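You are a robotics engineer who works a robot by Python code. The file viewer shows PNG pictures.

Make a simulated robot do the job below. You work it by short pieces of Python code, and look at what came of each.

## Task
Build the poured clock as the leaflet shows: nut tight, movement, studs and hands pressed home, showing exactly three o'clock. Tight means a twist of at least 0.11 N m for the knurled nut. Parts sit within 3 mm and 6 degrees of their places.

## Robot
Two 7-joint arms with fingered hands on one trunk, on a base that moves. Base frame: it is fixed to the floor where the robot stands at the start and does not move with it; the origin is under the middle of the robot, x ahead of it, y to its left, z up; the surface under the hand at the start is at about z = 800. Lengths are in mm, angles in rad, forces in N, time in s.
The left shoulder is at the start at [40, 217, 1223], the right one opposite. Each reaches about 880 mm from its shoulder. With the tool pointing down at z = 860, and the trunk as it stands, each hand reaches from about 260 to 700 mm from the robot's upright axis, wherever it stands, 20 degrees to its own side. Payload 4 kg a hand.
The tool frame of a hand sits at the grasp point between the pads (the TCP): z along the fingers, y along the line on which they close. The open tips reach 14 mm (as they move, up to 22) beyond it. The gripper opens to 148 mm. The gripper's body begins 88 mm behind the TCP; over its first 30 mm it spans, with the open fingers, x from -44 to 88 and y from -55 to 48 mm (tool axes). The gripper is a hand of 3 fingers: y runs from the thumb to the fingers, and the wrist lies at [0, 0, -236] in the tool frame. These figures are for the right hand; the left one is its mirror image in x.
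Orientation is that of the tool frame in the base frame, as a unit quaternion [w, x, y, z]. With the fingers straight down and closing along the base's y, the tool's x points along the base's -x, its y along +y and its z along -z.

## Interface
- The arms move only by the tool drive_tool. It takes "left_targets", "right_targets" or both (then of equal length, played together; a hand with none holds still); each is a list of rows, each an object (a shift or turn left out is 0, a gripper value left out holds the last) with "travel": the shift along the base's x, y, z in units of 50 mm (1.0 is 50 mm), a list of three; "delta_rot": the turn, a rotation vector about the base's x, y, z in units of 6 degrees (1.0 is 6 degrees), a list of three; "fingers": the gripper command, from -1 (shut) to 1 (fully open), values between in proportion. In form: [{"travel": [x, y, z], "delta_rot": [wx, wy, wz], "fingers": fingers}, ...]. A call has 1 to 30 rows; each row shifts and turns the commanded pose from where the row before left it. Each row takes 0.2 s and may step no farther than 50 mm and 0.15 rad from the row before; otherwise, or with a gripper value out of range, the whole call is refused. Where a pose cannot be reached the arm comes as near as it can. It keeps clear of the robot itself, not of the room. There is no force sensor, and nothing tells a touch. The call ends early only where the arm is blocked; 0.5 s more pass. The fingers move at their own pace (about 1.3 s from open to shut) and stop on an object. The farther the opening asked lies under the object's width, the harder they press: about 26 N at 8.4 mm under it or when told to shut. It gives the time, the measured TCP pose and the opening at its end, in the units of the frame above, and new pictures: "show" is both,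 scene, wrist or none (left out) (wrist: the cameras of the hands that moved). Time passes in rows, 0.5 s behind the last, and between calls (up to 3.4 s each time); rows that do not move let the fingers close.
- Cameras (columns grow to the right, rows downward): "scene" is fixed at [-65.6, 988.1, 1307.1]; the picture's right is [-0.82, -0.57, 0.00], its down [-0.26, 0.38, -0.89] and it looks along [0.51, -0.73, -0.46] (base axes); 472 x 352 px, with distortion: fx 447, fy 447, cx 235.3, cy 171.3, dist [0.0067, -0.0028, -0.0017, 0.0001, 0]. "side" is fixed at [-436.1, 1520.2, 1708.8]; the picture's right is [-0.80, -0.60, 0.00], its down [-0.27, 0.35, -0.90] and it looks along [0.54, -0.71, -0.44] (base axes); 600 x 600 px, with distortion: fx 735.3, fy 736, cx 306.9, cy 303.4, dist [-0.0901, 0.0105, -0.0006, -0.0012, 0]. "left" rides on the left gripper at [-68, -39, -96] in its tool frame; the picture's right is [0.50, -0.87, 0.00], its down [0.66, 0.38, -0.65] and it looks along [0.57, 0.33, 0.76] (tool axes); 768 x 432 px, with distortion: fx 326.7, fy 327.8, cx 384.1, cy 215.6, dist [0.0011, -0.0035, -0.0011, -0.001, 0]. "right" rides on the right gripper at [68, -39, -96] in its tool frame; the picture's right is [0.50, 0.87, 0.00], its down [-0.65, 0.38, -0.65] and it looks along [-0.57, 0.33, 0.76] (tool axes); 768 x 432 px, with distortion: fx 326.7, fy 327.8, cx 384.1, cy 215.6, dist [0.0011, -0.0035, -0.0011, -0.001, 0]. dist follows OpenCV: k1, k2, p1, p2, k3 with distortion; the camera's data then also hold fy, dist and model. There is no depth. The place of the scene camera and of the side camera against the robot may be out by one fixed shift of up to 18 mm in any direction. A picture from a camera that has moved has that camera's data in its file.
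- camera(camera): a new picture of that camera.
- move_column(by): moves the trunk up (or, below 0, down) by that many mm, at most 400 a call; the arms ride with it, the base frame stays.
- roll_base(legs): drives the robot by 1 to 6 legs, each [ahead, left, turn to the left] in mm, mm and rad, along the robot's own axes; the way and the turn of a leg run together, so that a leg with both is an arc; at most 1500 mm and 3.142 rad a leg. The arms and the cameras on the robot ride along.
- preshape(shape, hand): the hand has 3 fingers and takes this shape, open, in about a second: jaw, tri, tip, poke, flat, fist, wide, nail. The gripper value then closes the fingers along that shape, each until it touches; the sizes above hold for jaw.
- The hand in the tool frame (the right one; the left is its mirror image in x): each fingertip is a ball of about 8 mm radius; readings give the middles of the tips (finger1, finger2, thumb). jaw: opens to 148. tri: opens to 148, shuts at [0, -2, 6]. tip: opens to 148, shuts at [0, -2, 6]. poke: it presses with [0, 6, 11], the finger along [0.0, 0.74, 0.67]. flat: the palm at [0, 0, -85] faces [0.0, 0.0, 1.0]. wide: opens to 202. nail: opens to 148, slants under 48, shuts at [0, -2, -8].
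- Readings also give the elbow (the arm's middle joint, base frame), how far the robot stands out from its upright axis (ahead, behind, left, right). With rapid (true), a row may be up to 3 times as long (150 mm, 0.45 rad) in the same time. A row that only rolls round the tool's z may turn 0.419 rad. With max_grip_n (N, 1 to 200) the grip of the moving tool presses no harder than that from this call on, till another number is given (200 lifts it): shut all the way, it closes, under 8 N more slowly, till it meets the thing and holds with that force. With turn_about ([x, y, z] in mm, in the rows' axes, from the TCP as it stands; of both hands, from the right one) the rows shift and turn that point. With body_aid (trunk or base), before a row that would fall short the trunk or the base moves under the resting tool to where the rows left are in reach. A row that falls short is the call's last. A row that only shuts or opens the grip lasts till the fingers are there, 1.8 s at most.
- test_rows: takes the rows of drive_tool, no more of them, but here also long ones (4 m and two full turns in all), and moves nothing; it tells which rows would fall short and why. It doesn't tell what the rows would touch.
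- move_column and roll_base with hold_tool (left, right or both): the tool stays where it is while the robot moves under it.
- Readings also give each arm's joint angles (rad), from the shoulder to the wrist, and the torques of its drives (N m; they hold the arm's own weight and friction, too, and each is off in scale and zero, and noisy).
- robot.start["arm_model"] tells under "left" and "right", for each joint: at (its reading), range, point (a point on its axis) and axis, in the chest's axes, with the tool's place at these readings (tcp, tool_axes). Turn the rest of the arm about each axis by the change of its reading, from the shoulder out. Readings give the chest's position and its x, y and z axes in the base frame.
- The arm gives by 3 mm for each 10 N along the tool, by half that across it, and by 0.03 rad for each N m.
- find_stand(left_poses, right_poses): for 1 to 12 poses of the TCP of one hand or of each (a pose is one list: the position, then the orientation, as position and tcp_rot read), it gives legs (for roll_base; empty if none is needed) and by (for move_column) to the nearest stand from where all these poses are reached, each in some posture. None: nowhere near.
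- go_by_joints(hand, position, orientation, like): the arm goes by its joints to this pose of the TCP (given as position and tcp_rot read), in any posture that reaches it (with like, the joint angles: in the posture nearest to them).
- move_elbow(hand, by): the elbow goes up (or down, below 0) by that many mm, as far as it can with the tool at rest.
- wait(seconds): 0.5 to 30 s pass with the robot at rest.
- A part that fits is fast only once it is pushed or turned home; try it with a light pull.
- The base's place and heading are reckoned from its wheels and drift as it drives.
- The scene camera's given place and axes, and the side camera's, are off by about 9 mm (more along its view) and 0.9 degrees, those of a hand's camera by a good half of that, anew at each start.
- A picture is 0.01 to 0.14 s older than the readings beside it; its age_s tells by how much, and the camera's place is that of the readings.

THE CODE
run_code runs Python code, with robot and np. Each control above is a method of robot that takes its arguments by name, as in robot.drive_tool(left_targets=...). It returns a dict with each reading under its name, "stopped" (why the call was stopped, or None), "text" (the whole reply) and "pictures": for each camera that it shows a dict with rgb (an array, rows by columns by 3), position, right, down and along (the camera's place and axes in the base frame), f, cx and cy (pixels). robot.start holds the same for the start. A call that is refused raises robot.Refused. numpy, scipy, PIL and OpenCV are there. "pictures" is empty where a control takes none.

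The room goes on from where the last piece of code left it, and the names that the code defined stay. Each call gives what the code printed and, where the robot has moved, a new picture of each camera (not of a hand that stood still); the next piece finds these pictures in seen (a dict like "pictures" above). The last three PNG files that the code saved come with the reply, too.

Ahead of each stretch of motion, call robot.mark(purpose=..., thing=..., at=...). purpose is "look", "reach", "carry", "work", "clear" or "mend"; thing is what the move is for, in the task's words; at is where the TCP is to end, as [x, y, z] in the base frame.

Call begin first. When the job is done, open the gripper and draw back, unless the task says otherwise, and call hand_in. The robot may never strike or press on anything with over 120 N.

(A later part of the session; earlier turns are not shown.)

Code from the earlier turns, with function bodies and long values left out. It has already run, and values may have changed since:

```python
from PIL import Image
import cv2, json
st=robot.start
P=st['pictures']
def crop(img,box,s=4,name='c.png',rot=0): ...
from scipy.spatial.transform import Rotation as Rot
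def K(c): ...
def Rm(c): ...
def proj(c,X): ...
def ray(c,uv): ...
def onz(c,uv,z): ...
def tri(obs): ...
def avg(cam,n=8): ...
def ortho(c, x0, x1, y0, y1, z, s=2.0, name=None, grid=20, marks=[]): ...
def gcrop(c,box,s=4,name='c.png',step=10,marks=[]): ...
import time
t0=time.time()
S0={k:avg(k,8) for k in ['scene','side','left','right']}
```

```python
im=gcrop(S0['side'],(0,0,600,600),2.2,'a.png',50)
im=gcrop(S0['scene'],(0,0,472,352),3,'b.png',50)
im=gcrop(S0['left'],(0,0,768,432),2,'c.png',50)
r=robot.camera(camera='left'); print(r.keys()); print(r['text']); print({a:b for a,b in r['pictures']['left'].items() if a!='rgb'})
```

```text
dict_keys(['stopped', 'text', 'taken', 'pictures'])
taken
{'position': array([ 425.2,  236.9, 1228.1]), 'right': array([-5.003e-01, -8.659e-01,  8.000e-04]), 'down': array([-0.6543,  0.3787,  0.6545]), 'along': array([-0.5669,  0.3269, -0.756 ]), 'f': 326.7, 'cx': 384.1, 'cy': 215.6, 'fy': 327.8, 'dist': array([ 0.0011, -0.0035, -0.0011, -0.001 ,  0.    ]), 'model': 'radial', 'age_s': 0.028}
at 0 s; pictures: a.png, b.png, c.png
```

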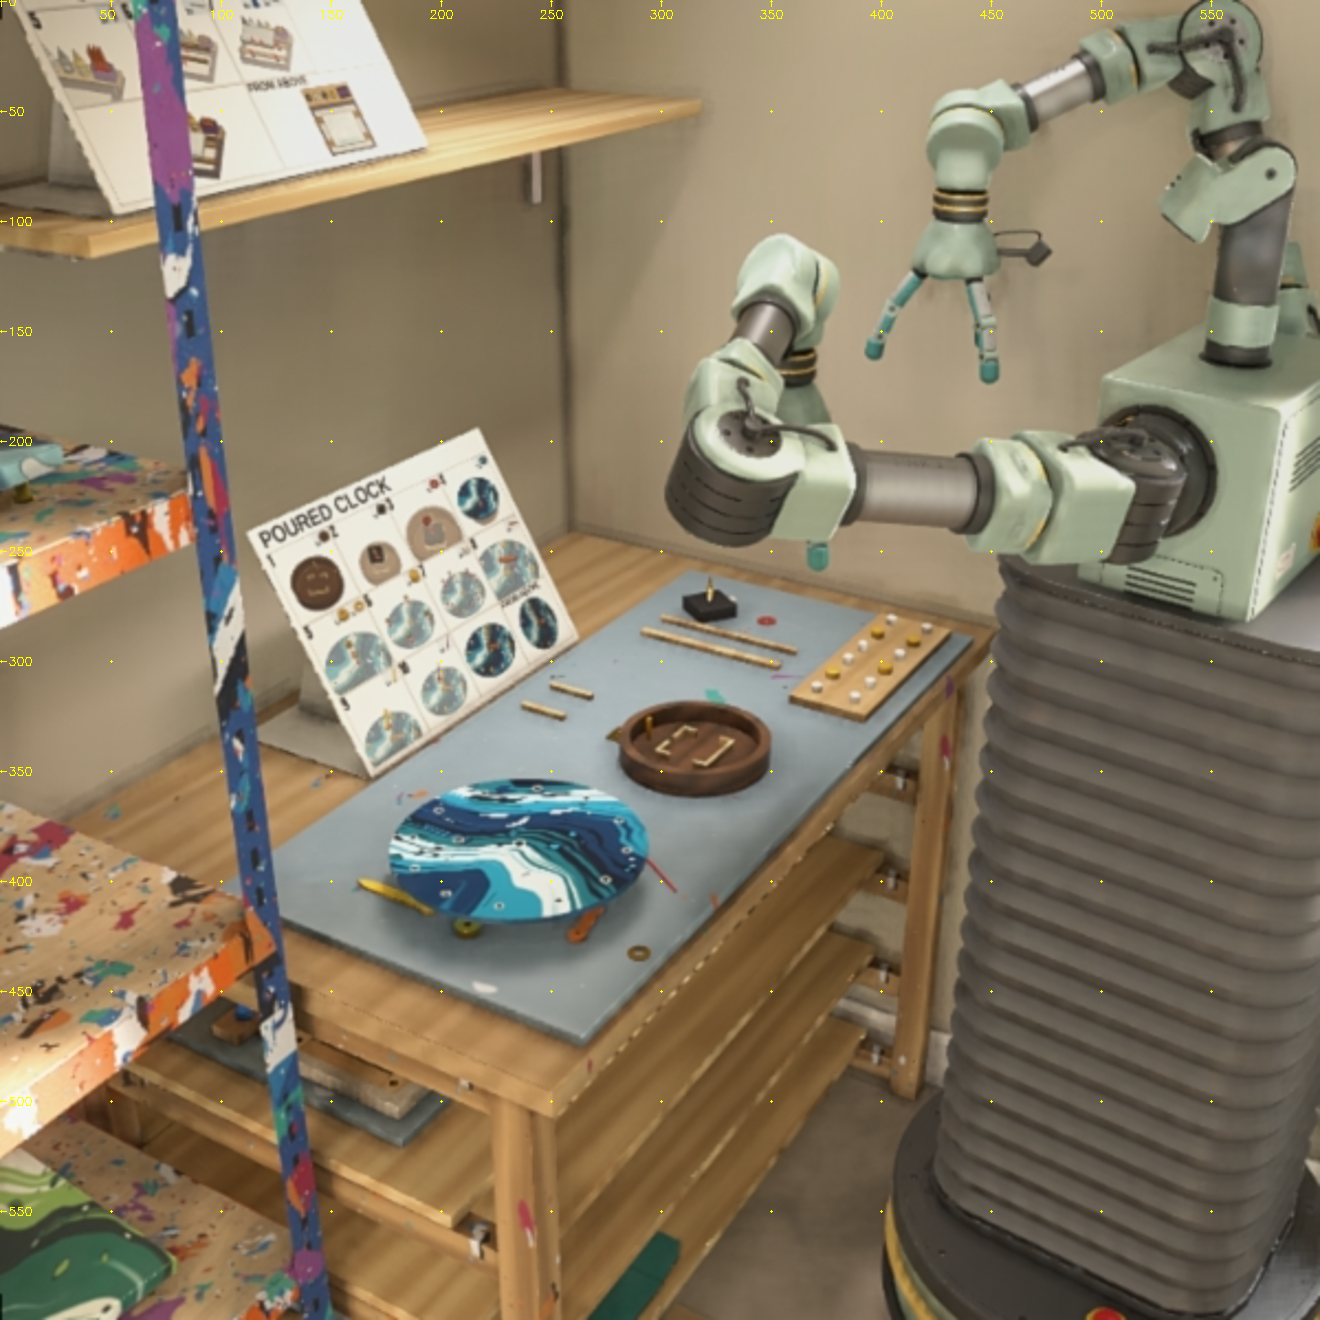

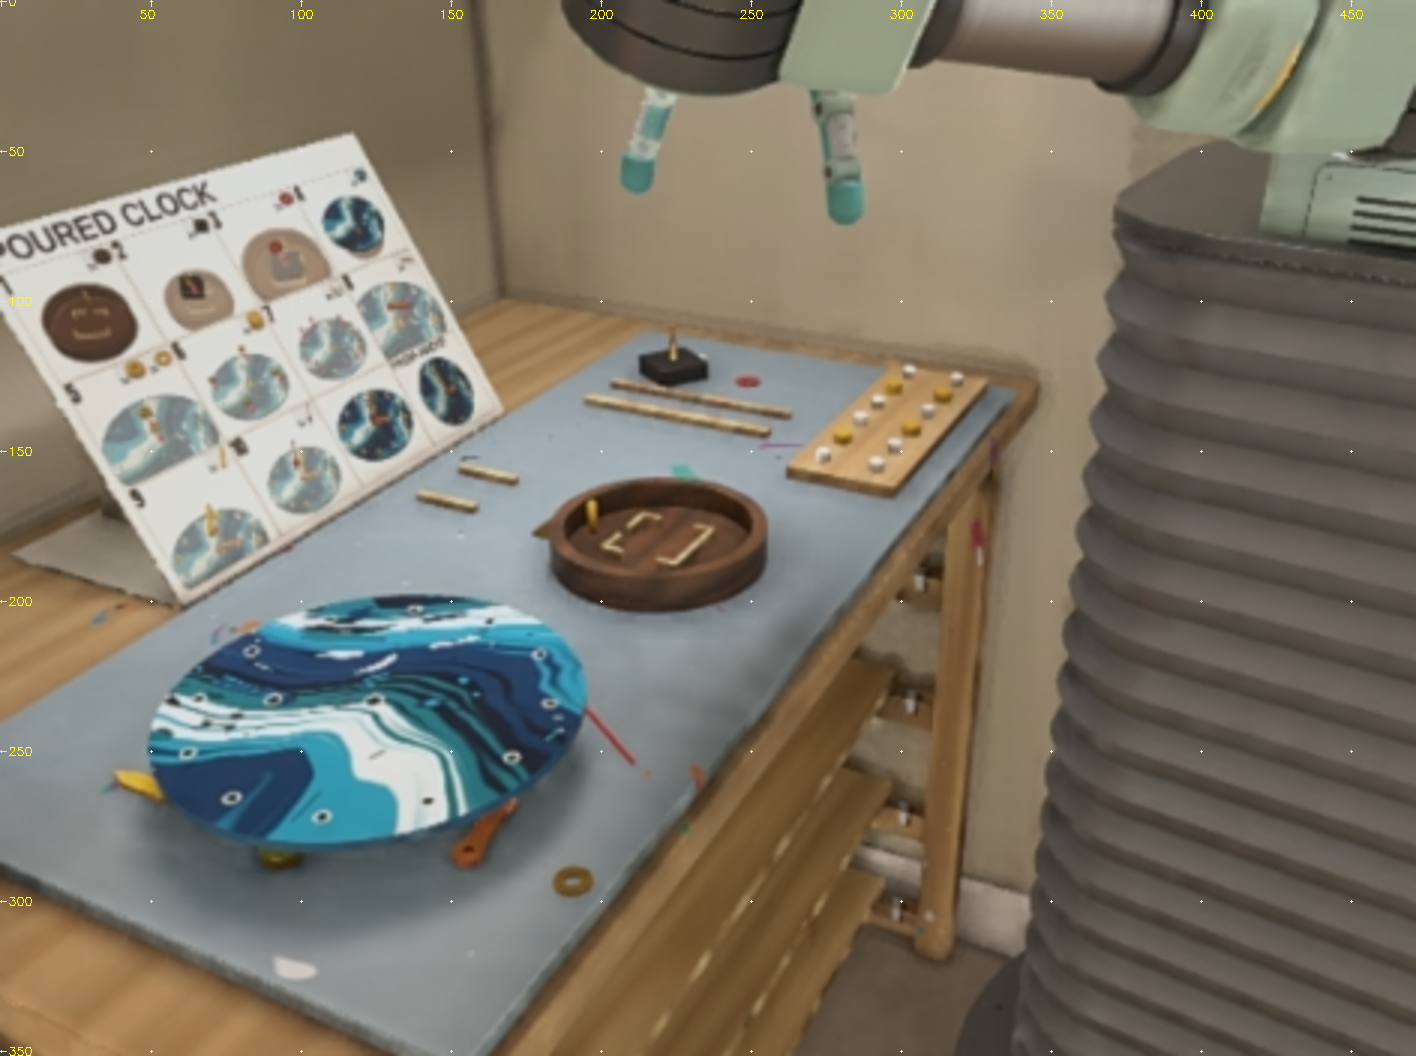

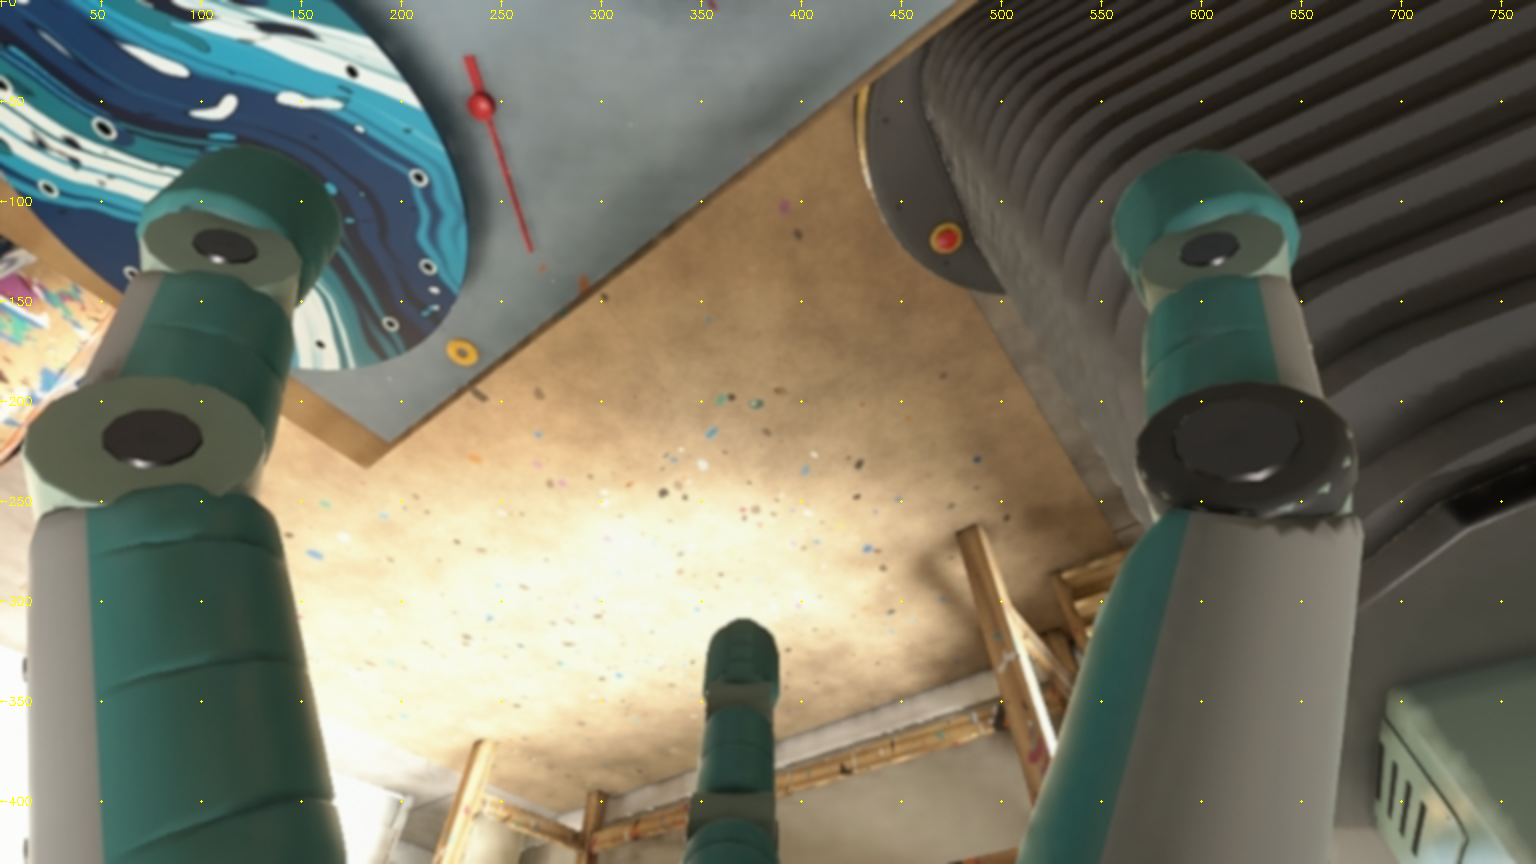

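```python
sc,sd,cl,cr=S0['scene'],S0['side'],S0['left'],S0['right']
print('baseboard bottom',onz(sc,(325,314),0),onz(sc,(340,319),0), 'leg foot',onz(sc,(311,320),0),onz(sd,(411,498),0))
print('table corners', onz(sc,(346,127),797), onz(sc,(168,100),797), onz(cl,(183,233),797), onz(sd,(251,489),797),onz(sd,(450,286),797),onz(cr,(195,262),797), onz(cr,(762,191),797))
print('base rim', onz(cl,(428,60),200),onz(cl,(445,110),200),onz(cl,(490,144),200))
print('rack post floor?', [onz(sd,(125,425),z) for z in (800,900,1000)])
print('shelf', [onz(sd,(318,47),z) for z in (1250,1300,1350)],[onz(sd,(40,107),z) for z in (1250,1300,1350)])
print('easel', onz(cl,(485,263),0), onz(cl,(240,372),0))
# dial height
for nm,a,b in [('loc',(91,232.5),(51.5,63.5)),('h1',(180,217.5),(209,88.5)),('h2',(170.5,252),(195,162)),('h3',(62.5,250.5),(23.5,94)),('washer',(190.7,293.3),(231,176))]:
    print(nm,tri([(sc,a),(cl,b)]))
print('redwasher',tri([(sc,(249,127)),(cr,(298,145.5))]))
print('brass',tri([(sc,(190.7,293.3)),(cr,(694.5,177))]),tri([(cl,(231,176)),(cr,(694.5,177))]))
print('shaft tip',tri([(sc,(224,109)),(cr,(291.5,199))]))
print('pin tip',tri([(sc,(197,167.5)),(cr,(489,207))]))
print('stud',tri([(sc,(274,151)),(cr,(424,109.3))]))
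print('leaflet top r',tri([(sc,(117,44.5)),(cr,(312,385))]))
```

```text
baseboard bottom [ 389.88459959 -294.64511282    0.        ] [ 330.71020552 -303.50761488    0.        ] leg foot [ 421.3532032  -234.55751925    0.        ] [ 457.8204197  -250.38633808    0.        ]
table corners [ 389.10846105 -273.74784978  797.        ] [1023.94003    -159.24777672  797.        ] [249.24161434 762.21890974 797.        ] [291.60321787 733.19242489 797.        ] [ 413.4739254  -298.84518701  797.        ] [1060.01508543 -219.14442011  797.        ] [263.80627205 731.72818651 797.        ]
base rim [112.66746124 266.74857192 200.        ] [-53.10561751 283.25941016 200.        ] [-245.70099946  195.08268672  200.        ]
rack post floor? [array([632.21253981, 745.08719504, 800.        ]), array([514.66054379, 830.37689629, 900.        ]), array([ 397.10854778,  915.66659754, 1000.        ])]
shelf [array([ 1817.19843972, -1541.36186662,  1250.        ]), array([ 1571.63409363, -1207.71301454,  1300.        ]), array([1326.06974754, -874.06416247, 1350.        ])] [array([1655.19779845,  169.44929655, 1250.        ]), array([1427.28827377,  316.65403755, 1300.        ]), array([1199.37874909,  463.85877856, 1350.        ])]
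easel [-1091.79660012   448.78884713     0.        ] [-1398.95875107  2698.84269307     0.        ]
loc (array([510.74729964, 599.26321617, 855.42110935]), [0.8, 0.8])
h1 (array([409.75784799, 475.22317823, 856.4695912 ]), [2.1, 2.1])
h2 (array([352.96680801, 565.03987885, 859.2198828 ]), [1.4, 1.4])
h3 (array([508.45499106, 660.32396833, 856.24004606]), [1.8, 1.8])
washer (array([299.68072296, 580.79553335, 811.09530542]), [1.8, 1.8])
redwasher (array([ 640.30539126, -112.13615434,  792.09918967]), [2.1, 2.1])
brass (array([312.39258289, 571.95413893, 799.57630548]), [2.1, 2.1]) (array([307.15507568, 570.13682128, 811.40733755]), [10.1, 10.1])
shaft tip (array([717.94500002, -85.17558799, 844.09667133]), [0.8, 0.8])
pin tip (array([552.94647605, 255.72663   , 829.64044206]), [1.6, 1.6])
stud (array([462.37953326,  40.75017704, 813.82683941]), [1.6, 1.6])
leaflet top r (array([ 971.26465141,   93.98805437, 1045.7237949 ]), [4.2, 4.2])
at 0 s; pictures: none, as the robot has not moved
```

```python
im=gcrop(S0['right'],(620,120,768,432),4,'a.png',20)
# post line from side camera
for uv in [(68,20),(100,250),(140,560)]:
    d=ray(sd,uv)[0]; print(d[1]/d[0], [np.round(np.array(sd['position'])+d*(y-sd['position'][1])/d[1]) for y in (800,900,1000)])
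def quat_down(yaw):
    R=Rot.from_euler('z',yaw,degrees=True)*Rot.from_quat([0,1,0,0])
    q=R.as_quat(); return [float(q[3]),float(q[0]),float(q[1]),float(q[2])]
rp=[[715,-85,820]+quat_down(-30),[633,-113,810]+quat_down(0),[440,-190,820]+quat_down(0),[412,38,820]+quat_down(0),[495,250,820]+quat_down(0),[600,262,850]+quat_down(0),[440,410,860]+quat_down(0)]
lp=[[550,655,810]+quat_down(0),[305,575,810]+quat_down(0),[495,250,850]+quat_down(0),[460,735,860]+quat_down(0)]
print(robot.find_stand(left_poses=lp,right_poses=rp))
```

```text
-0.7156990709436439 [array([ 570.,  800., 1610.]), array([ 430.,  900., 1623.]), array([ 291., 1000., 1637.])]
-0.7226331860810901 [array([ 561.,  800., 1231.]), array([ 422.,  900., 1297.]), array([ 284., 1000., 1364.])]
-0.7136142674249264 [array([573., 800., 492.]), array([433., 900., 661.]), array([ 293., 1000.,  830.])]
{'stopped': None, 'text': 'legs: [[75.0, 225.0, 0.0], [0.0, 0.0, 0.262]]\nby: 0.0', 'legs': [[75.0, 225.0, 0.0], [0.0, 0.0, 0.262]], 'by': 0.0, 'pictures': {}}
at 0 s; pictures: scene, side, a.png
```

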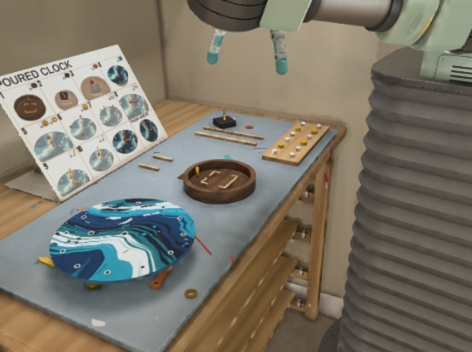

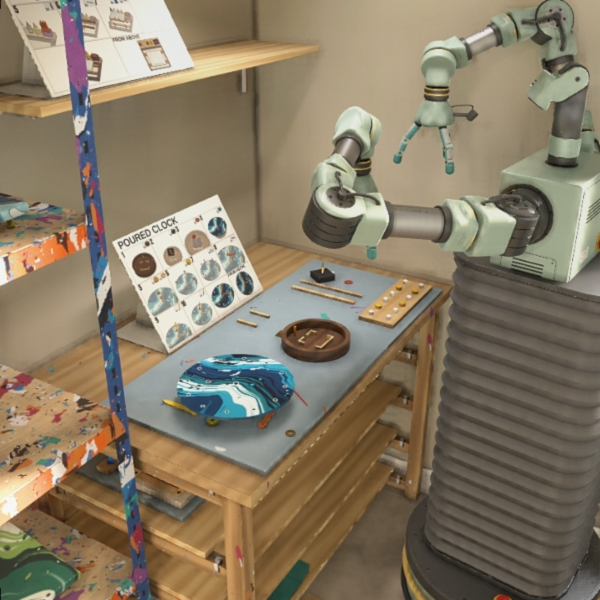

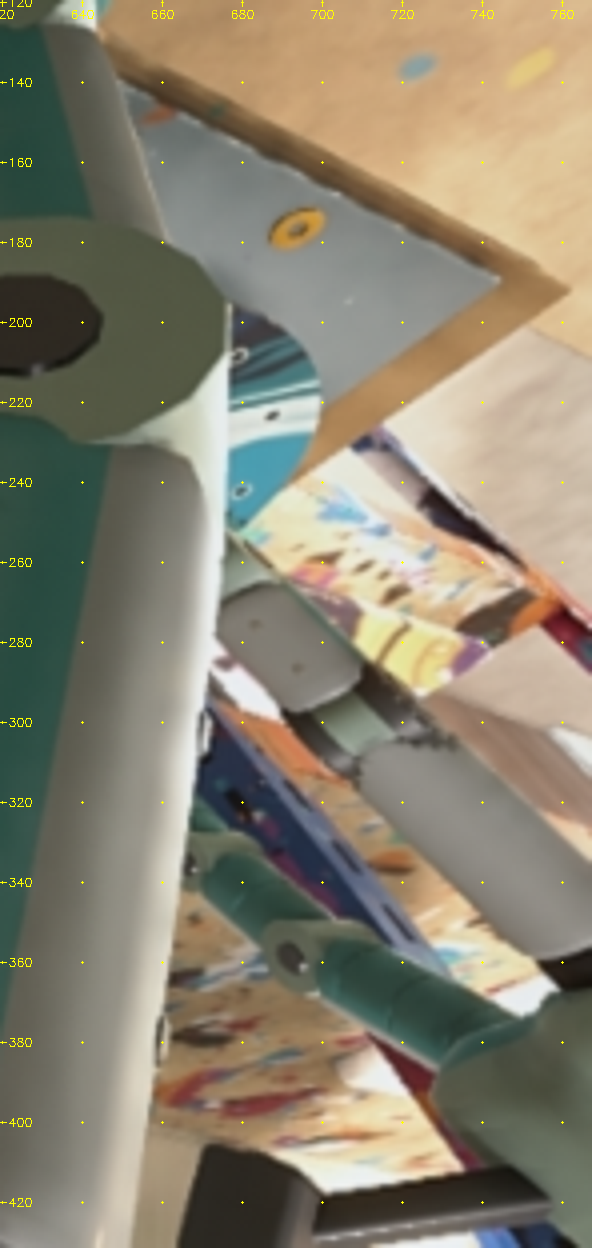

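```python
def vline(obs):
    A=[];b=[]
    for c,uv in obs:
        d=ray(c,uv)[0];n=np.array([-d[1],d[0]]);n/=np.linalg.norm(n);A.append(n);b.append(n@np.array(c['position'][:2]))
    return np.linalg.lstsq(np.array(A),np.array(b),rcond=None)[0]
print(vline([(sd,(100,250)),(cr,(675,308))]),vline([(sd,(100,250)),(cr,(715,350))]))
print(onz(cr,(712,230),0))
for z in (150,200,250,300,350): print(z,onz(cl,(428,60),z),onz(cl,(445,110),z),onz(cl,(490,144),z), onz(sd,(402,575),z))
```

```text
[542.6863624  812.89649245] [532.41855044 820.31635411]
[ 4.72029592e+02  2.08486946e+03 -2.27373675e-13]
150 [ 97.46794083 268.2002095  150.        ] [-76.36724661 285.51402596 150.        ] [-278.32919708  193.04896853  150.        ] [238.67177339 195.59702606 150.        ]
200 [112.66746124 266.74857192 200.        ] [-53.10561751 283.25941016 200.        ] [-245.70099946  195.08268672  200.        ] [217.02782377 238.08493259 200.        ]
250 [127.86698166 265.29693434 250.        ] [-29.84398842 281.00479435 250.        ] [-213.07280184  197.1164049   250.        ] [195.38387415 280.57283912 250.        ]
300 [143.06650207 263.84529676 300.        ] [ -6.58235932 278.75017855 300.        ] [-180.44460422  199.15012308  300.        ] [173.73992453 323.06074564 300.        ]
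350 [158.26602248 262.39365918 350.        ] [ 16.67926978 276.49556275 350.        ] [-147.8164066   201.18384127  350.        ] [152.09597491 365.54865217 350.        ]
at 0 s; pictures: none, as the robot has not moved
```

```python
LOG=[]
def keep(r,tag=''):
    global last
    last=r; LOG.append((tag,r)); return r
def brief(r,hands=('left','right')):
    print('t',r['t'],'stopped',r['stopped'])
    for h in hands:
        print(h,r[h+'_position'],r[h+'_tcp_rot'],'open',r[h+'_opening'],r[h+'_shape'],'tips',r[h+'_fingertips'],'\n   q',r[h+'_joint angles'],'elbow',r[h+'_elbow'],'tau',r[h+'_joint torques'])
    print('base',r['robot x, y, heading'],'chest',r['chest position'])
robot.mark(purpose='reach',thing='movement',at=[397,225,1229])
r=keep(robot.roll_base(legs=[[38,210,0.262]]),'roll')
print(r['text'])
```

```text
t: 1.9
left_position: [284.4, 570.8, 1135.0]
left_tcp_rot: [-0.001, -0.134, 0.991, 0.001]
left_opening: 147.9
left_shape: jaw
left_fingertips: [[-70.7, 41.7, 5.6], [71.5, 41.4, 6.5], [-0.4, -81.0, 5.8]]
left_joint angles: [1.796, 1.058, -1.307, 2.199, -2.08, 2.365, -1.243]
left_joint torques: [12.07, -1.19, 5.75, -1.77, -0.03, -0.17, -0.07]
left_elbow: [100.9, 780.4, 1276.8]
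right_position: [393.0, 228.5, 1229.5]
right_tcp_rot: [-0.001, -0.134, 0.991, 0.001]
right_opening: 147.9
right_shape: jaw
right_fingertips: [[72.0, 40.8, 6.3], [-71.1, 40.7, 5.3], [0.9, -82.2, 6.5]]
right_joint angles: [2.803, 0.171, -2.429, 1.878, -0.77, 1.349, 2.018]
right_joint torques: [9.7, -0.48, 3.01, -5.62, 0.14, 0.05, 0.29]
right_elbow: [254.5, 14.2, 1559.6]
trunk travel left (down, up): [-394.0, 112.0]
robot x, y, heading: [9.4, 218.6, 0.274]
stands out: [456.0, 276.0, 574.0, 346.0]
chest position: [15.9, 202.9, 1223.6]
chest axes: [[0.9635, 0.2675, -0.0029], [-0.2675, 0.9635, 0.0125], [0.0061, -0.0112, 0.9999]]
at 2 s; pictures: scene, right, left, side
```

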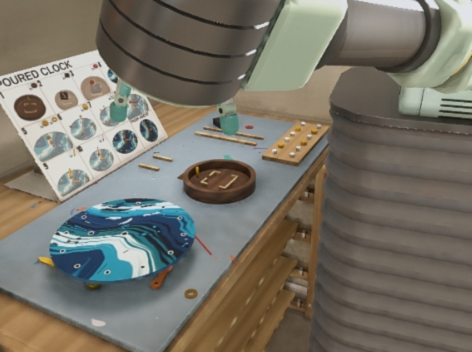

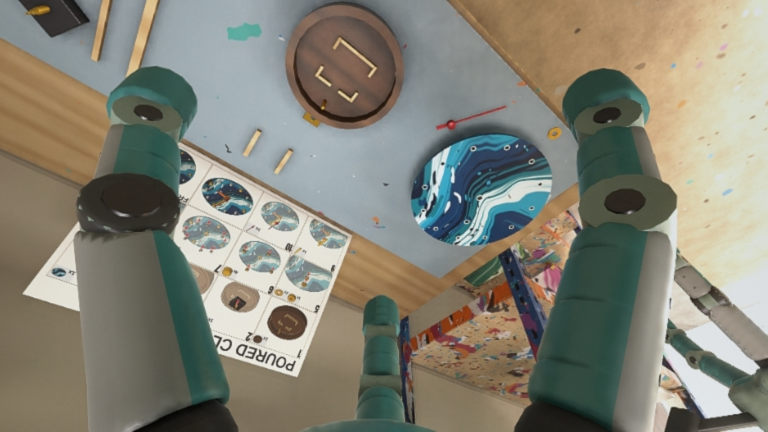

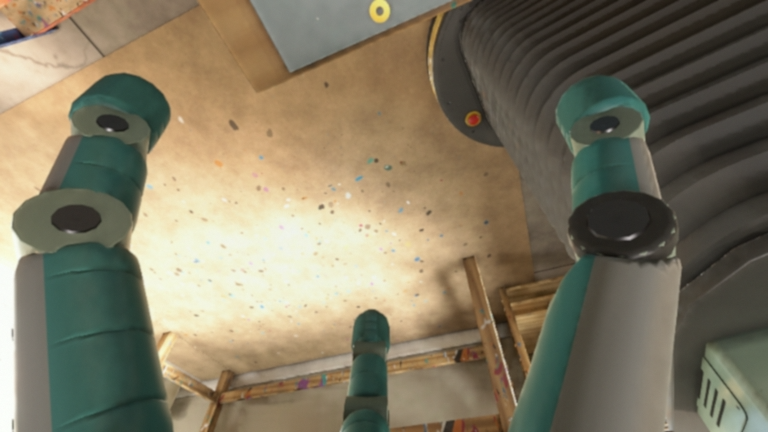

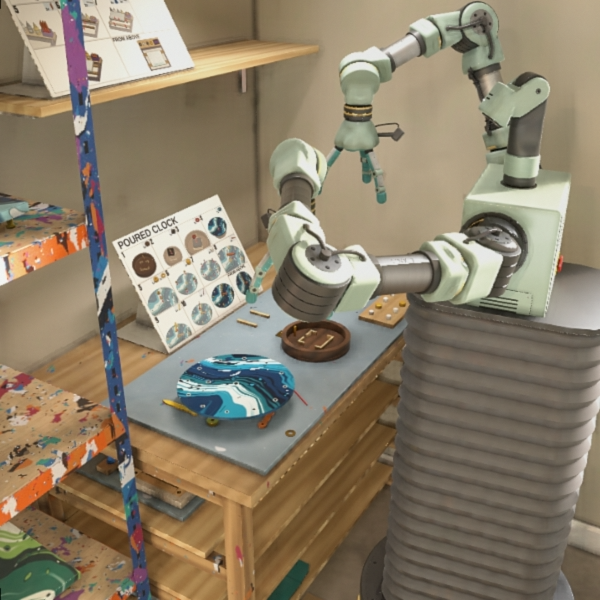

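```python
VIEWS=[]  # (name, hand, cam, reading)
def rec(name,hand,n=4):
    c=avg(hand,n); c['tcp']=np.array(last[hand+'_position'],float); c['quat']=np.array(last[hand+'_tcp_rot'],float); c['tips']=np.array(last[hand+'_fingertips'],float); c['hand']=hand; c['name']=name
    VIEWS.append(c); V[name]=c; return c
V={}
for h in ('left','right'):
    c=S0[h]; c['tcp']=np.array(st[h+'_position']); c['quat']=np.array(st[h+'_tcp_rot']); c['tips']=np.array(st[h+'_fingertips']); c['hand']=h; c['name']=h[0]+'0'; V[c['name']]=c; VIEWS.append(c)
c=rec('r1','right',8); c2=rec('l1','left',4)
def q2R(q): return Rot.from_quat([q[1],q[2],q[3],q[0]]).as_matrix()
for c in VIEWS:
    R=q2R(c['quat']); print(c['name'], np.round(R.T@(c['position']-c['tcp']),1), np.round(Rm(c)@R,4).tolist())
def rectify(c,corners,W=1400,H=1000,name='a.png'):
    M=cv2.getPerspectiveTransform(np.float32(corners),np.float32([[0,0],[W,0],[W,H],[0,H]]))
    im=cv2.warpPerspective(c['rgb'],M,(W,H),flags=cv2.INTER_CUBIC); Image.fromarray(im).save(name); return im
rectify(V['r1'],[(297,377),(23,293),(180,137),(351,235)])
ortho(V['r1'],250,800,-150,800,800,1.6,'b.png',50)
```

```text
l0 [-65.5 -39.  -94.5] [[0.5003, -0.8658, 0.0019], [0.6557, 0.3774, -0.654], [0.5655, 0.3284, 0.7565]]
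r0 [ 66.8 -38.6 -96.2] [[0.5031, 0.8642, 0.0011], [-0.6531, 0.3811, -0.6544], [-0.566, 0.3285, 0.7561]]
r1 [ 67.8 -38.5 -95.7] [[0.5018, 0.865, -0.0], [-0.6553, 0.3802, -0.6527], [-0.5646, 0.3276, 0.7576]]
l1 [-65.4 -39.2 -96.9] [[0.4989, -0.8667, -0.0006], [0.6549, 0.3774, -0.6547], [0.5677, 0.3262, 0.7559]]
at 2 s; pictures: a.png, b.png
```

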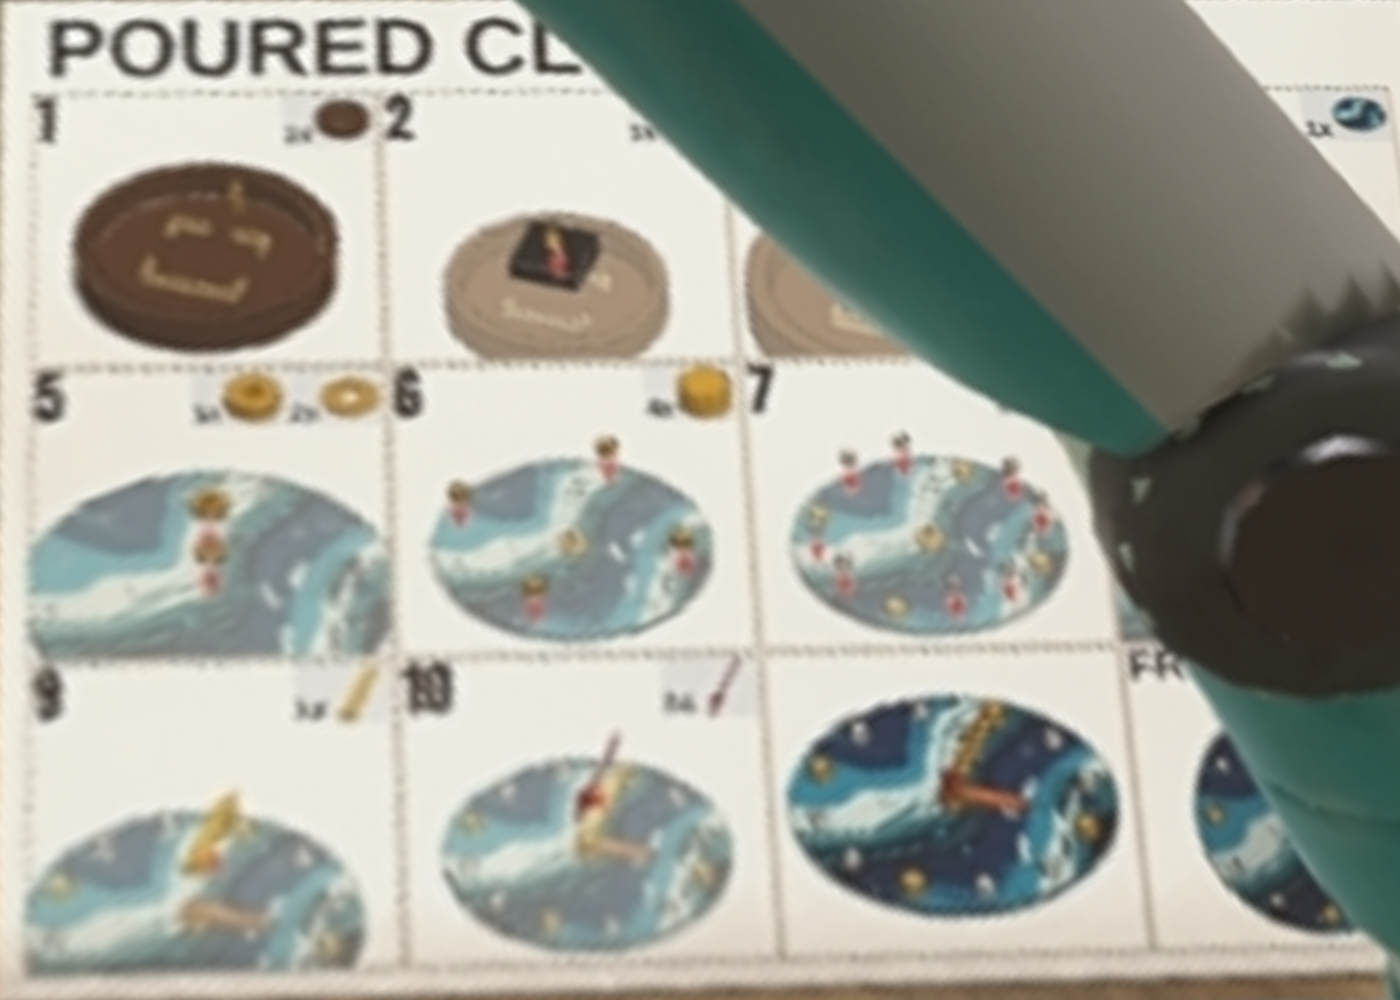

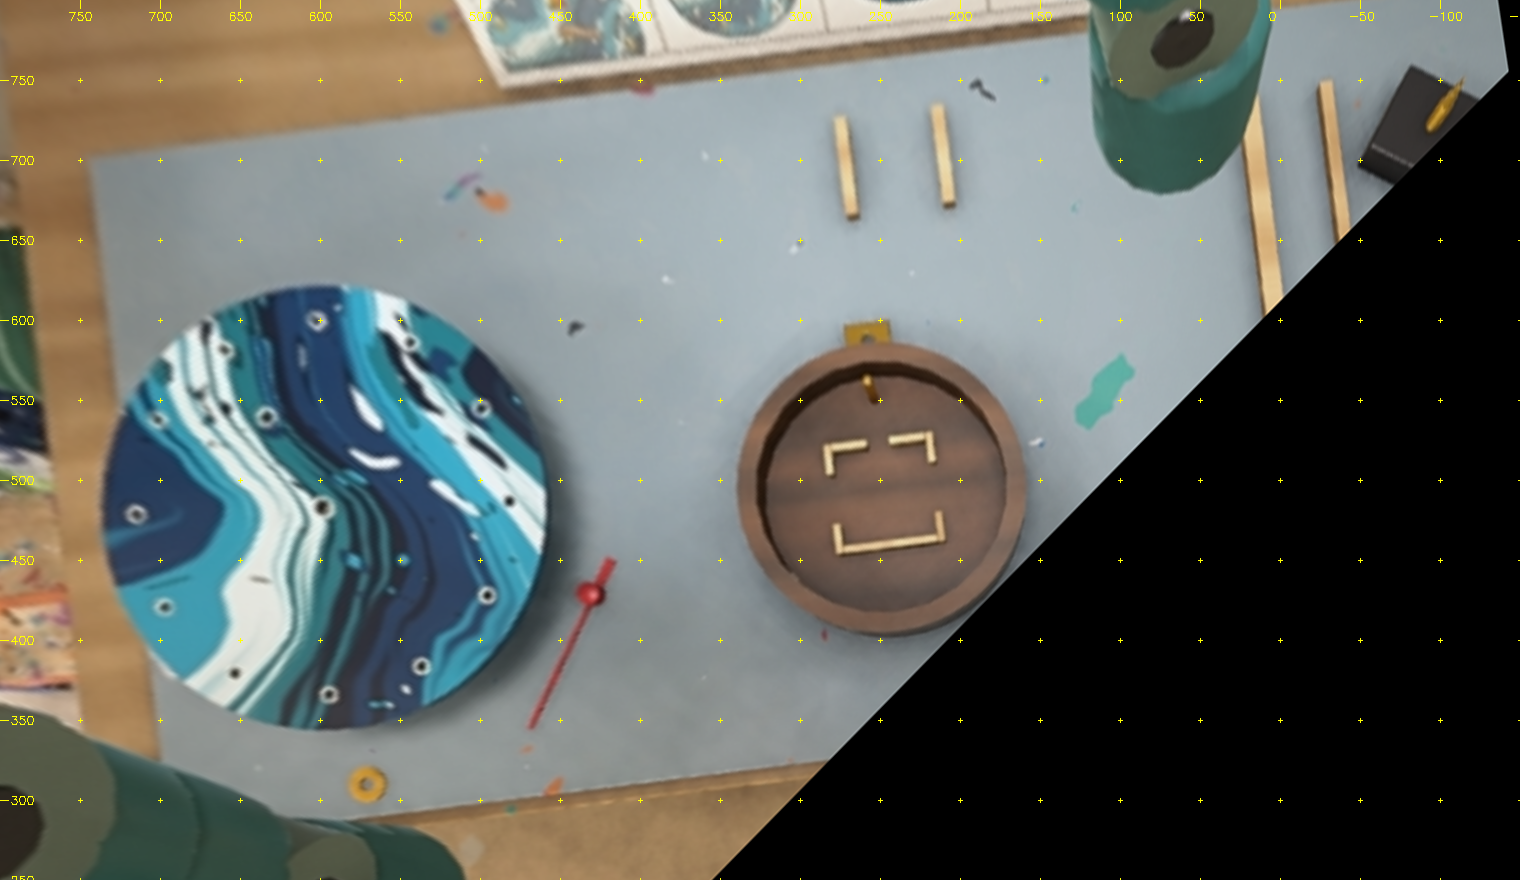

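```python
from scipy.spatial.transform import Slerp
from scipy.optimize import least_squares
R0=np.diag([-1.,1,-1])
def Rz(a): return Rot.from_euler('z',a,degrees=True).as_matrix()
def Rd(yaw,tilt=0,az=0):
    # tool down with yaw; tilt: fingers lean towards azimuth az
    ax=np.array([np.sin(np.radians(az)),-np.cos(np.radians(az)),0])
    return Rot.from_rotvec(ax*np.radians(tilt)).as_matrix()@Rz(yaw)@R0
def R2q(R):
    q=Rot.from_matrix(R).as_quat(); return [float(q[3]),float(q[0]),float(q[1]),float(q[2])]
def yawof(R):
    M=R@R0.T; return np.degrees(np.arctan2(M[1,0]-M[0,1],M[0,0]+M[1,1]))
CMD={h:dict(p=np.array(last[h+'_position'],float),R=Rd(15.5),g=1.0) for h in ('left','right')}
def gval(op): return float(np.clip(op/148*2-1,-1,1))
def dense(h,wps,rad=30):
    # wps: list of (pos,R,g); None keeps. corners rounded
    P=[CMD[h]['p'].copy()];Rs=[CMD[h]['R']];G=[CMD[h]['g']]
    for w in wps:
        w=list(w)+[None]*(3-len(w))
        P.append(np.array(w[0],float) if w[0] is not None else P[-1]);Rs.append(w[1] if w[1] is not None else Rs[-1]);G.append(w[2] if w[2] is not None else G[-1])
    rr=Rot.from_matrix(np.array(Rs))
    L=[max(np.linalg.norm(P[i+1]-P[i]),(rr[i+1]*rr[i].inv()).magnitude()*330,1e-3) for i in range(len(P)-1)]
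    s=np.r_[0,np.cumsum(L)];sl=Slerp(s,rr);P=np.array(P)
    def pos(t):
        p=np.array([np.interp(t,s,P[:,k]) for k in range(3)])
        for i in range(1,len(s)-1):
            r=min(rad,L[i-1]/2,L[i]/2)
            if abs(t-s[i])<r:
                a=(P[i]-P[i-1])/L[i-1];b=(P[i+1]-P[i])/L[i];u=(t-s[i]+r)/(2*r)
                p=(1-u)**2*(P[i]-a*r)+2*u*(1-u)*P[i]+u*u*(P[i]+b*r)
        return p
    return s[-1],pos,(lambda t: sl(np.clip(t,0,s[-1])).as_matrix()),(lambda t: float(np.interp(t,s,G)))
def profile(n):
    if n<=2: w=np.ones(n)
    else:
        k=np.arange(n); w=np.minimum(np.minimum(k+1,n-k)/min(2.5,(n+1)/2),1.0)
    return np.cumsum(w)/w.sum()
def mkrows(h,wps,v=45,n=None,rad=30,lin=False):
    S,pos,rot,gr=dense(h,wps,rad)
    pf=(lambda n: np.arange(1,n+1)/n) if lin else profile
    if n is None:
        n=1
        while np.max(np.diff(np.r_[0,pf(n)]))*S>v+1e-6: n+=1
    rows=[];p=CMD[h]['p'];R=CMD[h]['R'];poses=[]
    for u in pf(n):
        p2=pos(u*S);R2=rot(u*S);g=gr(u*S)
        rows.append(dict(travel=((p2-p)/50).tolist(),delta_rot=(Rot.from_matrix(R2@R.T).as_rotvec()/np.radians(6)).tolist(),fingers=g))
        p,R=p2,R2;poses.append((p,R,g))
    return rows,poses
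def apply(h,rows):
    for w in rows:
        CMD[h]['p']=CMD[h]['p']+np.array(w.get('travel',[0,0,0]))*50
        CMD[h]['R']=Rot.from_rotvec(np.array(w.get('delta_rot',[0,0,0]))*np.radians(6)).as_matrix()@CMD[h]['R']
        if 'fingers' in w: CMD[h]['g']=w['fingers']
def report(r,h):
    p=np.array(r[h+'_position']);R=q2R(r[h+'_tcp_rot'])
    print(h,'t',r['t'],'stop',r['stopped'],'pos',p,'err',np.round(p-CMD[h]['p'],1),'roterr deg',np.round(np.degrees(Rot.from_matrix(R@CMD[h]['R'].T).as_rotvec()),2),'yaw %.1f'%yawof(R),'open',r[h+'_opening'],'\n   tips',r[h+'_fingertips'],'q',r[h+'_joint angles'],'elbow',r[h+'_elbow'],'\n   tau',r[h+'_joint torques'],'chest',r['chest position'],flush=True)
def drive(left=None,right=None,quiet=False,**kw):
    a={}
    if left is not None: a['left_targets']=left
    if right is not None: a['right_targets']=right
    r=keep(robot.drive_tool(**a,**kw),'drive')
    for h,rows in (('left',left),('right',right)):
        if rows is not None:
            apply(h,rows)
            if not quiet or r['stopped']: report(r,h)
    if r['stopped']:
        print(r['text']); raise RuntimeError('stopped: '+str(r['stopped']))
    return r
def go(h,wps,v=45,n=None,rad=30,lin=False,quiet=False,**kw):
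    rows,_=mkrows(h,wps,v,n,rad,lin)
    assert len(rows)<=30,len(rows)
    return drive(**{h:rows},quiet=quiet,**kw)
def test(h,wps,v=45):
    rows,_=mkrows(h,wps,v); r=robot.test_rows(**{h+'_targets':rows}); print(len(rows),r['text']); return r
AM=st['arm_model']
def fk(h,q):
    m=AM[h];T=np.eye(4);pts=[]
    for i in range(7):
        a=np.array(m['axis'][i]);a=a/np.linalg.norm(a);p=np.array(m['point'][i]);Rr=Rot.from_rotvec(a*(q[i]-m['at'][i])).as_matrix()
        pts.append(T[:3,:3]@p+T[:3,3])
        Ti=np.eye(4);Ti[:3,:3]=Rr;Ti[:3,3]=p-Rr@p;T=T@Ti
    return T[:3,:3]@np.array(m['tcp'])+T[:3,3],T[:3,:3]@np.array(m['tool_axes']).T,np.array(pts)
def fkb(h,q,r=None):
    r=r or last;C=np.array(r['chest axes']).T;c=np.array(r['chest position'])
    p,R,pts=fk(h,q);return C@p+c,C@R,pts@C.T+c
def ik(h,p,R,q0=None,w=0.5,ez=None):
    q0=np.array(last[h+'_joint angles'] if q0 is None else q0);rg=np.array(AM[h]['range'])
    def f(q):
        a,b,pts=fkb(h,q);e=np.r_[a-p,300*Rot.from_matrix(b@R.T).as_rotvec(),w*(q-q0)]
        return e if ez is None else np.r_[e,0.1*(pts[3][2]-ez)]
    s=least_squares(f,np.clip(q0,rg[:,0]+1e-3,rg[:,1]-1e-3),bounds=(rg[:,0],rg[:,1]))
    return s.x,np.linalg.norm(s.fun[:6]),fkb(h,s.x)[2][3]
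def simpath(h,wps,q0=None):
    rows,poses=mkrows(h,wps);q=q0
    for p,R,g in poses:
        q,e,el=ik(h,p,R,q); print(np.round(p),np.round(q,2),'err %.1f'%e,'elbow',np.round(el))
    return q
for h in ('left','right'): print(np.round(fkb(h,last[h+'_joint angles'])[0],1),last[h+'_position'])
wp=[([620,215,1070],Rd(-15,12,10))]
test('right',wp)
q=simpath('right',wp+[([660,20,1000],Rd(-15)),([712,-85,900],Rd(-15))])
```

```text
[ 279.2  568.9 1138. ] [284.4, 570.8, 1135.0]
[ 388.7  226.4 1231.5] [393.0, 228.5, 1229.5]
8 every row is in reach
right fingertips at the last pose, as now bent (base frame): [[562.0, 278.0, 1055.0], [696.0, 241.0, 1081.0], [598.0, 141.0, 1057.0]]
[ 408.  228. 1219.] [ 2.77  0.16 -2.46  1.86 -0.78  1.31  2.05] err 0.0 elbow [ 269.    2. 1551.]
[ 437.  226. 1199.] [ 2.72  0.15 -2.51  1.84 -0.79  1.22  2.11] err 0.0 elbow [ 286.    8. 1542.]
[ 473.  224. 1173.] [ 2.65  0.15 -2.57  1.81 -0.82  1.13  2.2 ] err 0.0 elbow [ 308.   14. 1529.]
[ 510.  222. 1147.] [ 2.55  0.18 -2.57  1.76 -0.92  1.09  2.33] err 0.0 elbow [ 338.   12. 1507.]
[ 546.  219. 1122.] [ 2.45  0.2  -2.57  1.7  -1.02  1.06  2.44] err 0.0 elbow [ 365.   12. 1483.]
[ 583.  217. 1096.] [ 2.35  0.21 -2.57  1.62 -1.1   1.03  2.54] err 0.0 elbow [ 389.   14. 1457.]
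[ 615.  209. 1072.] [ 2.27  0.23 -2.57  1.55 -1.18  1.01  2.63] err 0.0 elbow [ 408.   11. 1433.]
[ 628.  175. 1056.] [ 2.22  0.31 -2.57  1.51 -1.2   1.06  2.53] err 0.0 elbow [ 420.  -14. 1414.]
[ 637.  133. 1041.] [ 2.19  0.4  -2.57  1.48 -1.24  1.11  2.43] err 0.0 elbow [ 427.  -44. 1398.]
[ 645.   92. 1026.] [ 2.15  0.48 -2.57  1.43 -1.26  1.17  2.31] err 0.0 elbow [ 431.  -71. 1380.]
[ 654.   51. 1011.] [ 2.11  0.55 -2.57  1.36 -1.28  1.24  2.18] err 0.0 elbow [ 434.  -92. 1361.]
[664.  13. 992.] [ 2.05  0.6  -2.57  1.27 -1.29  1.29  2.06] err 0.0 elbow [ 438. -107. 1340.]
[679. -18. 964.] [ 1.97  0.63 -2.56  1.17 -1.28  1.27  1.96] err 0.0 elbow [ 443. -115. 1314.]
[694. -48. 935.] [ 1.87  0.64 -2.55  1.04 -1.25  1.27  1.85] err 0.0 elbow [ 449. -118. 1285.]
[706. -73. 912.] [ 1.78  0.65 -2.53  0.9  -1.23  1.28  1.74] err 0.0 elbow [ 453. -117. 1258.]
[712. -85. 900.] [ 1.73  0.64 -2.51  0.81 -1.21  1.3   1.67] err 0.0 elbow [ 456. -114. 1243.]
at 2 s; pictures: scene, side
```

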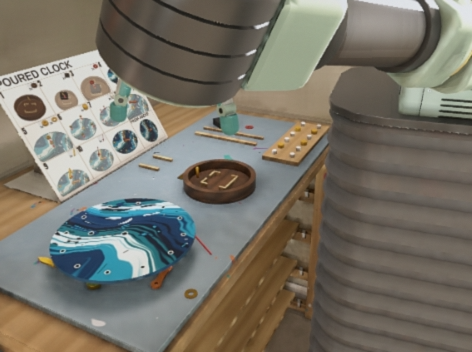

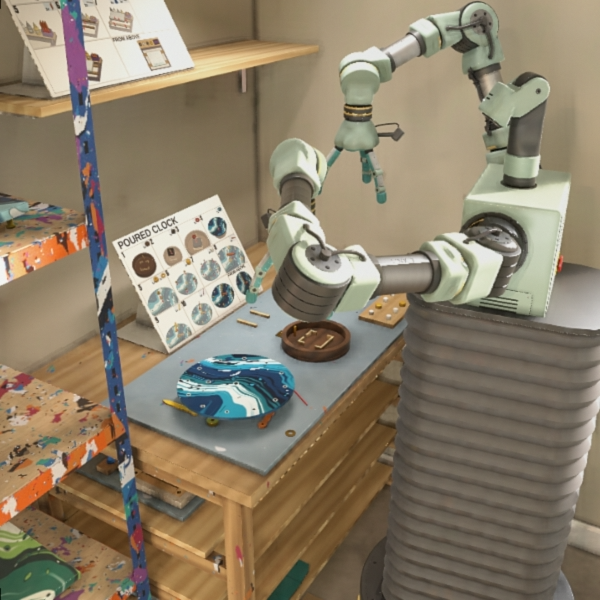

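```python
HE={'right':(np.array([68,-39,-96.]),np.array([[0.5,0.866,0],[-0.655,0.378,-0.655],[-0.567,0.327,0.756]])),'left':(np.array([-68,-39,-96.]),np.array([[0.5,-0.866,0],[0.655,0.378,-0.655],[0.567,0.327,0.756]]))}
def camat(h,p,R):
    t,M=HE[h];c={k:S0[h][k] for k in ('f','fy','cx','cy','dist')}
    A=M@R.T;c.update(position=np.array(p)+R@t,right=A[0],down=A[1],along=A[2]);return c
BL,BR,TR,TL=map(np.array,[(748,487,800.),(797,68,800.),(971,94,1045.),(922,513,1045.)])
def lf(u,v): return (TL*(1-u)+TR*u)*(1-v)+(BL*(1-u)+BR*u)*v
for p,R in [([620,215,1070],Rd(-15,12,10)),([650,230,1090],Rd(-15,22,10)),([670,230,1100],Rd(-12,25,10))]:
    c=camat('right',p,R); print(p,np.round(c['position']),np.round(proj(c,[TL,TR,BR,BL,lf(.39,.25),lf(.62,.25),lf(.87,.8)])).tolist())
    test('right',[(p,R)])
```

```text
[620, 215, 1070] [ 526.  192. 1148.] [[544.0, 369.0], [209.0, 351.0], [233.0, 98.0], [559.0, 142.0], [426.0, 303.0], [350.0, 297.0], [275.0, 154.0]]
8 every row is in reach
right fingertips at the last pose, as now bent (base frame): [[562.0, 278.0, 1055.0], [696.0, 241.0, 1081.0], [598.0, 141.0, 1057.0]]
[650, 230, 1090] [ 544.  205. 1150.] [[537.0, 301.0], [208.0, 279.0], [211.0, 8.0], [577.0, 65.0], [424.0, 236.0], [347.0, 229.0], [262.0, 75.0]]
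9 every row is in reach
right fingertips at the last pose, as now bent (base frame): [[595.0, 294.0, 1067.0], [723.0, 255.0, 1115.0], [631.0, 156.0, 1071.0]]
[670, 230, 1100] [ 563.  200. 1154.] [[532.0, 283.0], [197.0, 247.0], [205.0, -49.0], [590.0, 40.0], [423.0, 212.0], [343.0, 202.0], [259.0, 30.0]]
9 every row is in reach
right fingertips at the last pose, as now bent (base frame): [[613.0, 291.0, 1073.0], [740.0, 259.0, 1129.0], [655.0, 155.0, 1082.0]]
at 2 s; pictures: scene, side
```

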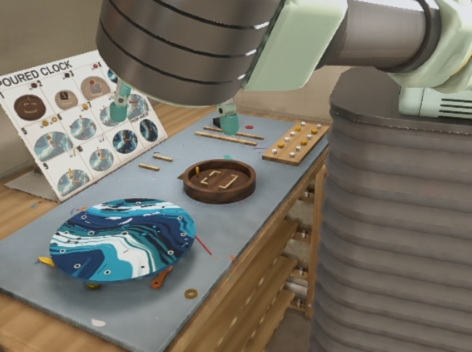

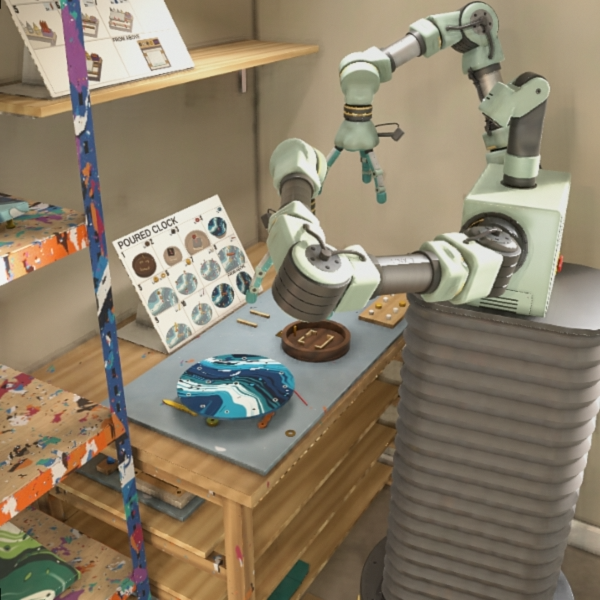

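```python
robot.mark(purpose='look',thing='leaflet',at=[660,225,1075])
r=go('right',[([660,225,1075],Rd(-15,24,10))])
c=rec('r2','right',10)
gcrop(c,(180,0,600,330),3.5,'a.png',0)
R=q2R(c['quat']); print(c['name'], np.round(R.T@(c['position']-c['tcp']),1), np.round(Rm(c)@R,4).tolist())
```

```text
right t 4.9 stop None pos [ 658.2  228.2 1075.8] err [-1.8  3.2  0.8] roterr deg [0.04 0.03 0.09] yaw -14.9 open 147.9 
   tips [[72.0, 40.8, 6.3], [-71.1, 40.7, 5.3], [0.9, -82.2, 6.5]] q [2.051, 0.419, -2.131, 1.576, -1.887, 1.271, 2.875] elbow [440.0, -15.5, 1365.0] 
   tau [18.64, -2.63, 6.44, -2.87, -0.3, -0.16, 0.31] chest [16.5, 204.5, 1224.1]
r2 [ 68.6 -37.7 -95.4] [[0.498, 0.8672, 0.0022], [-0.6565, 0.3787, -0.6524], [-0.5666, 0.3234, 0.7579]]
at 5 s; pictures: scene, right, left, side, a.png
```

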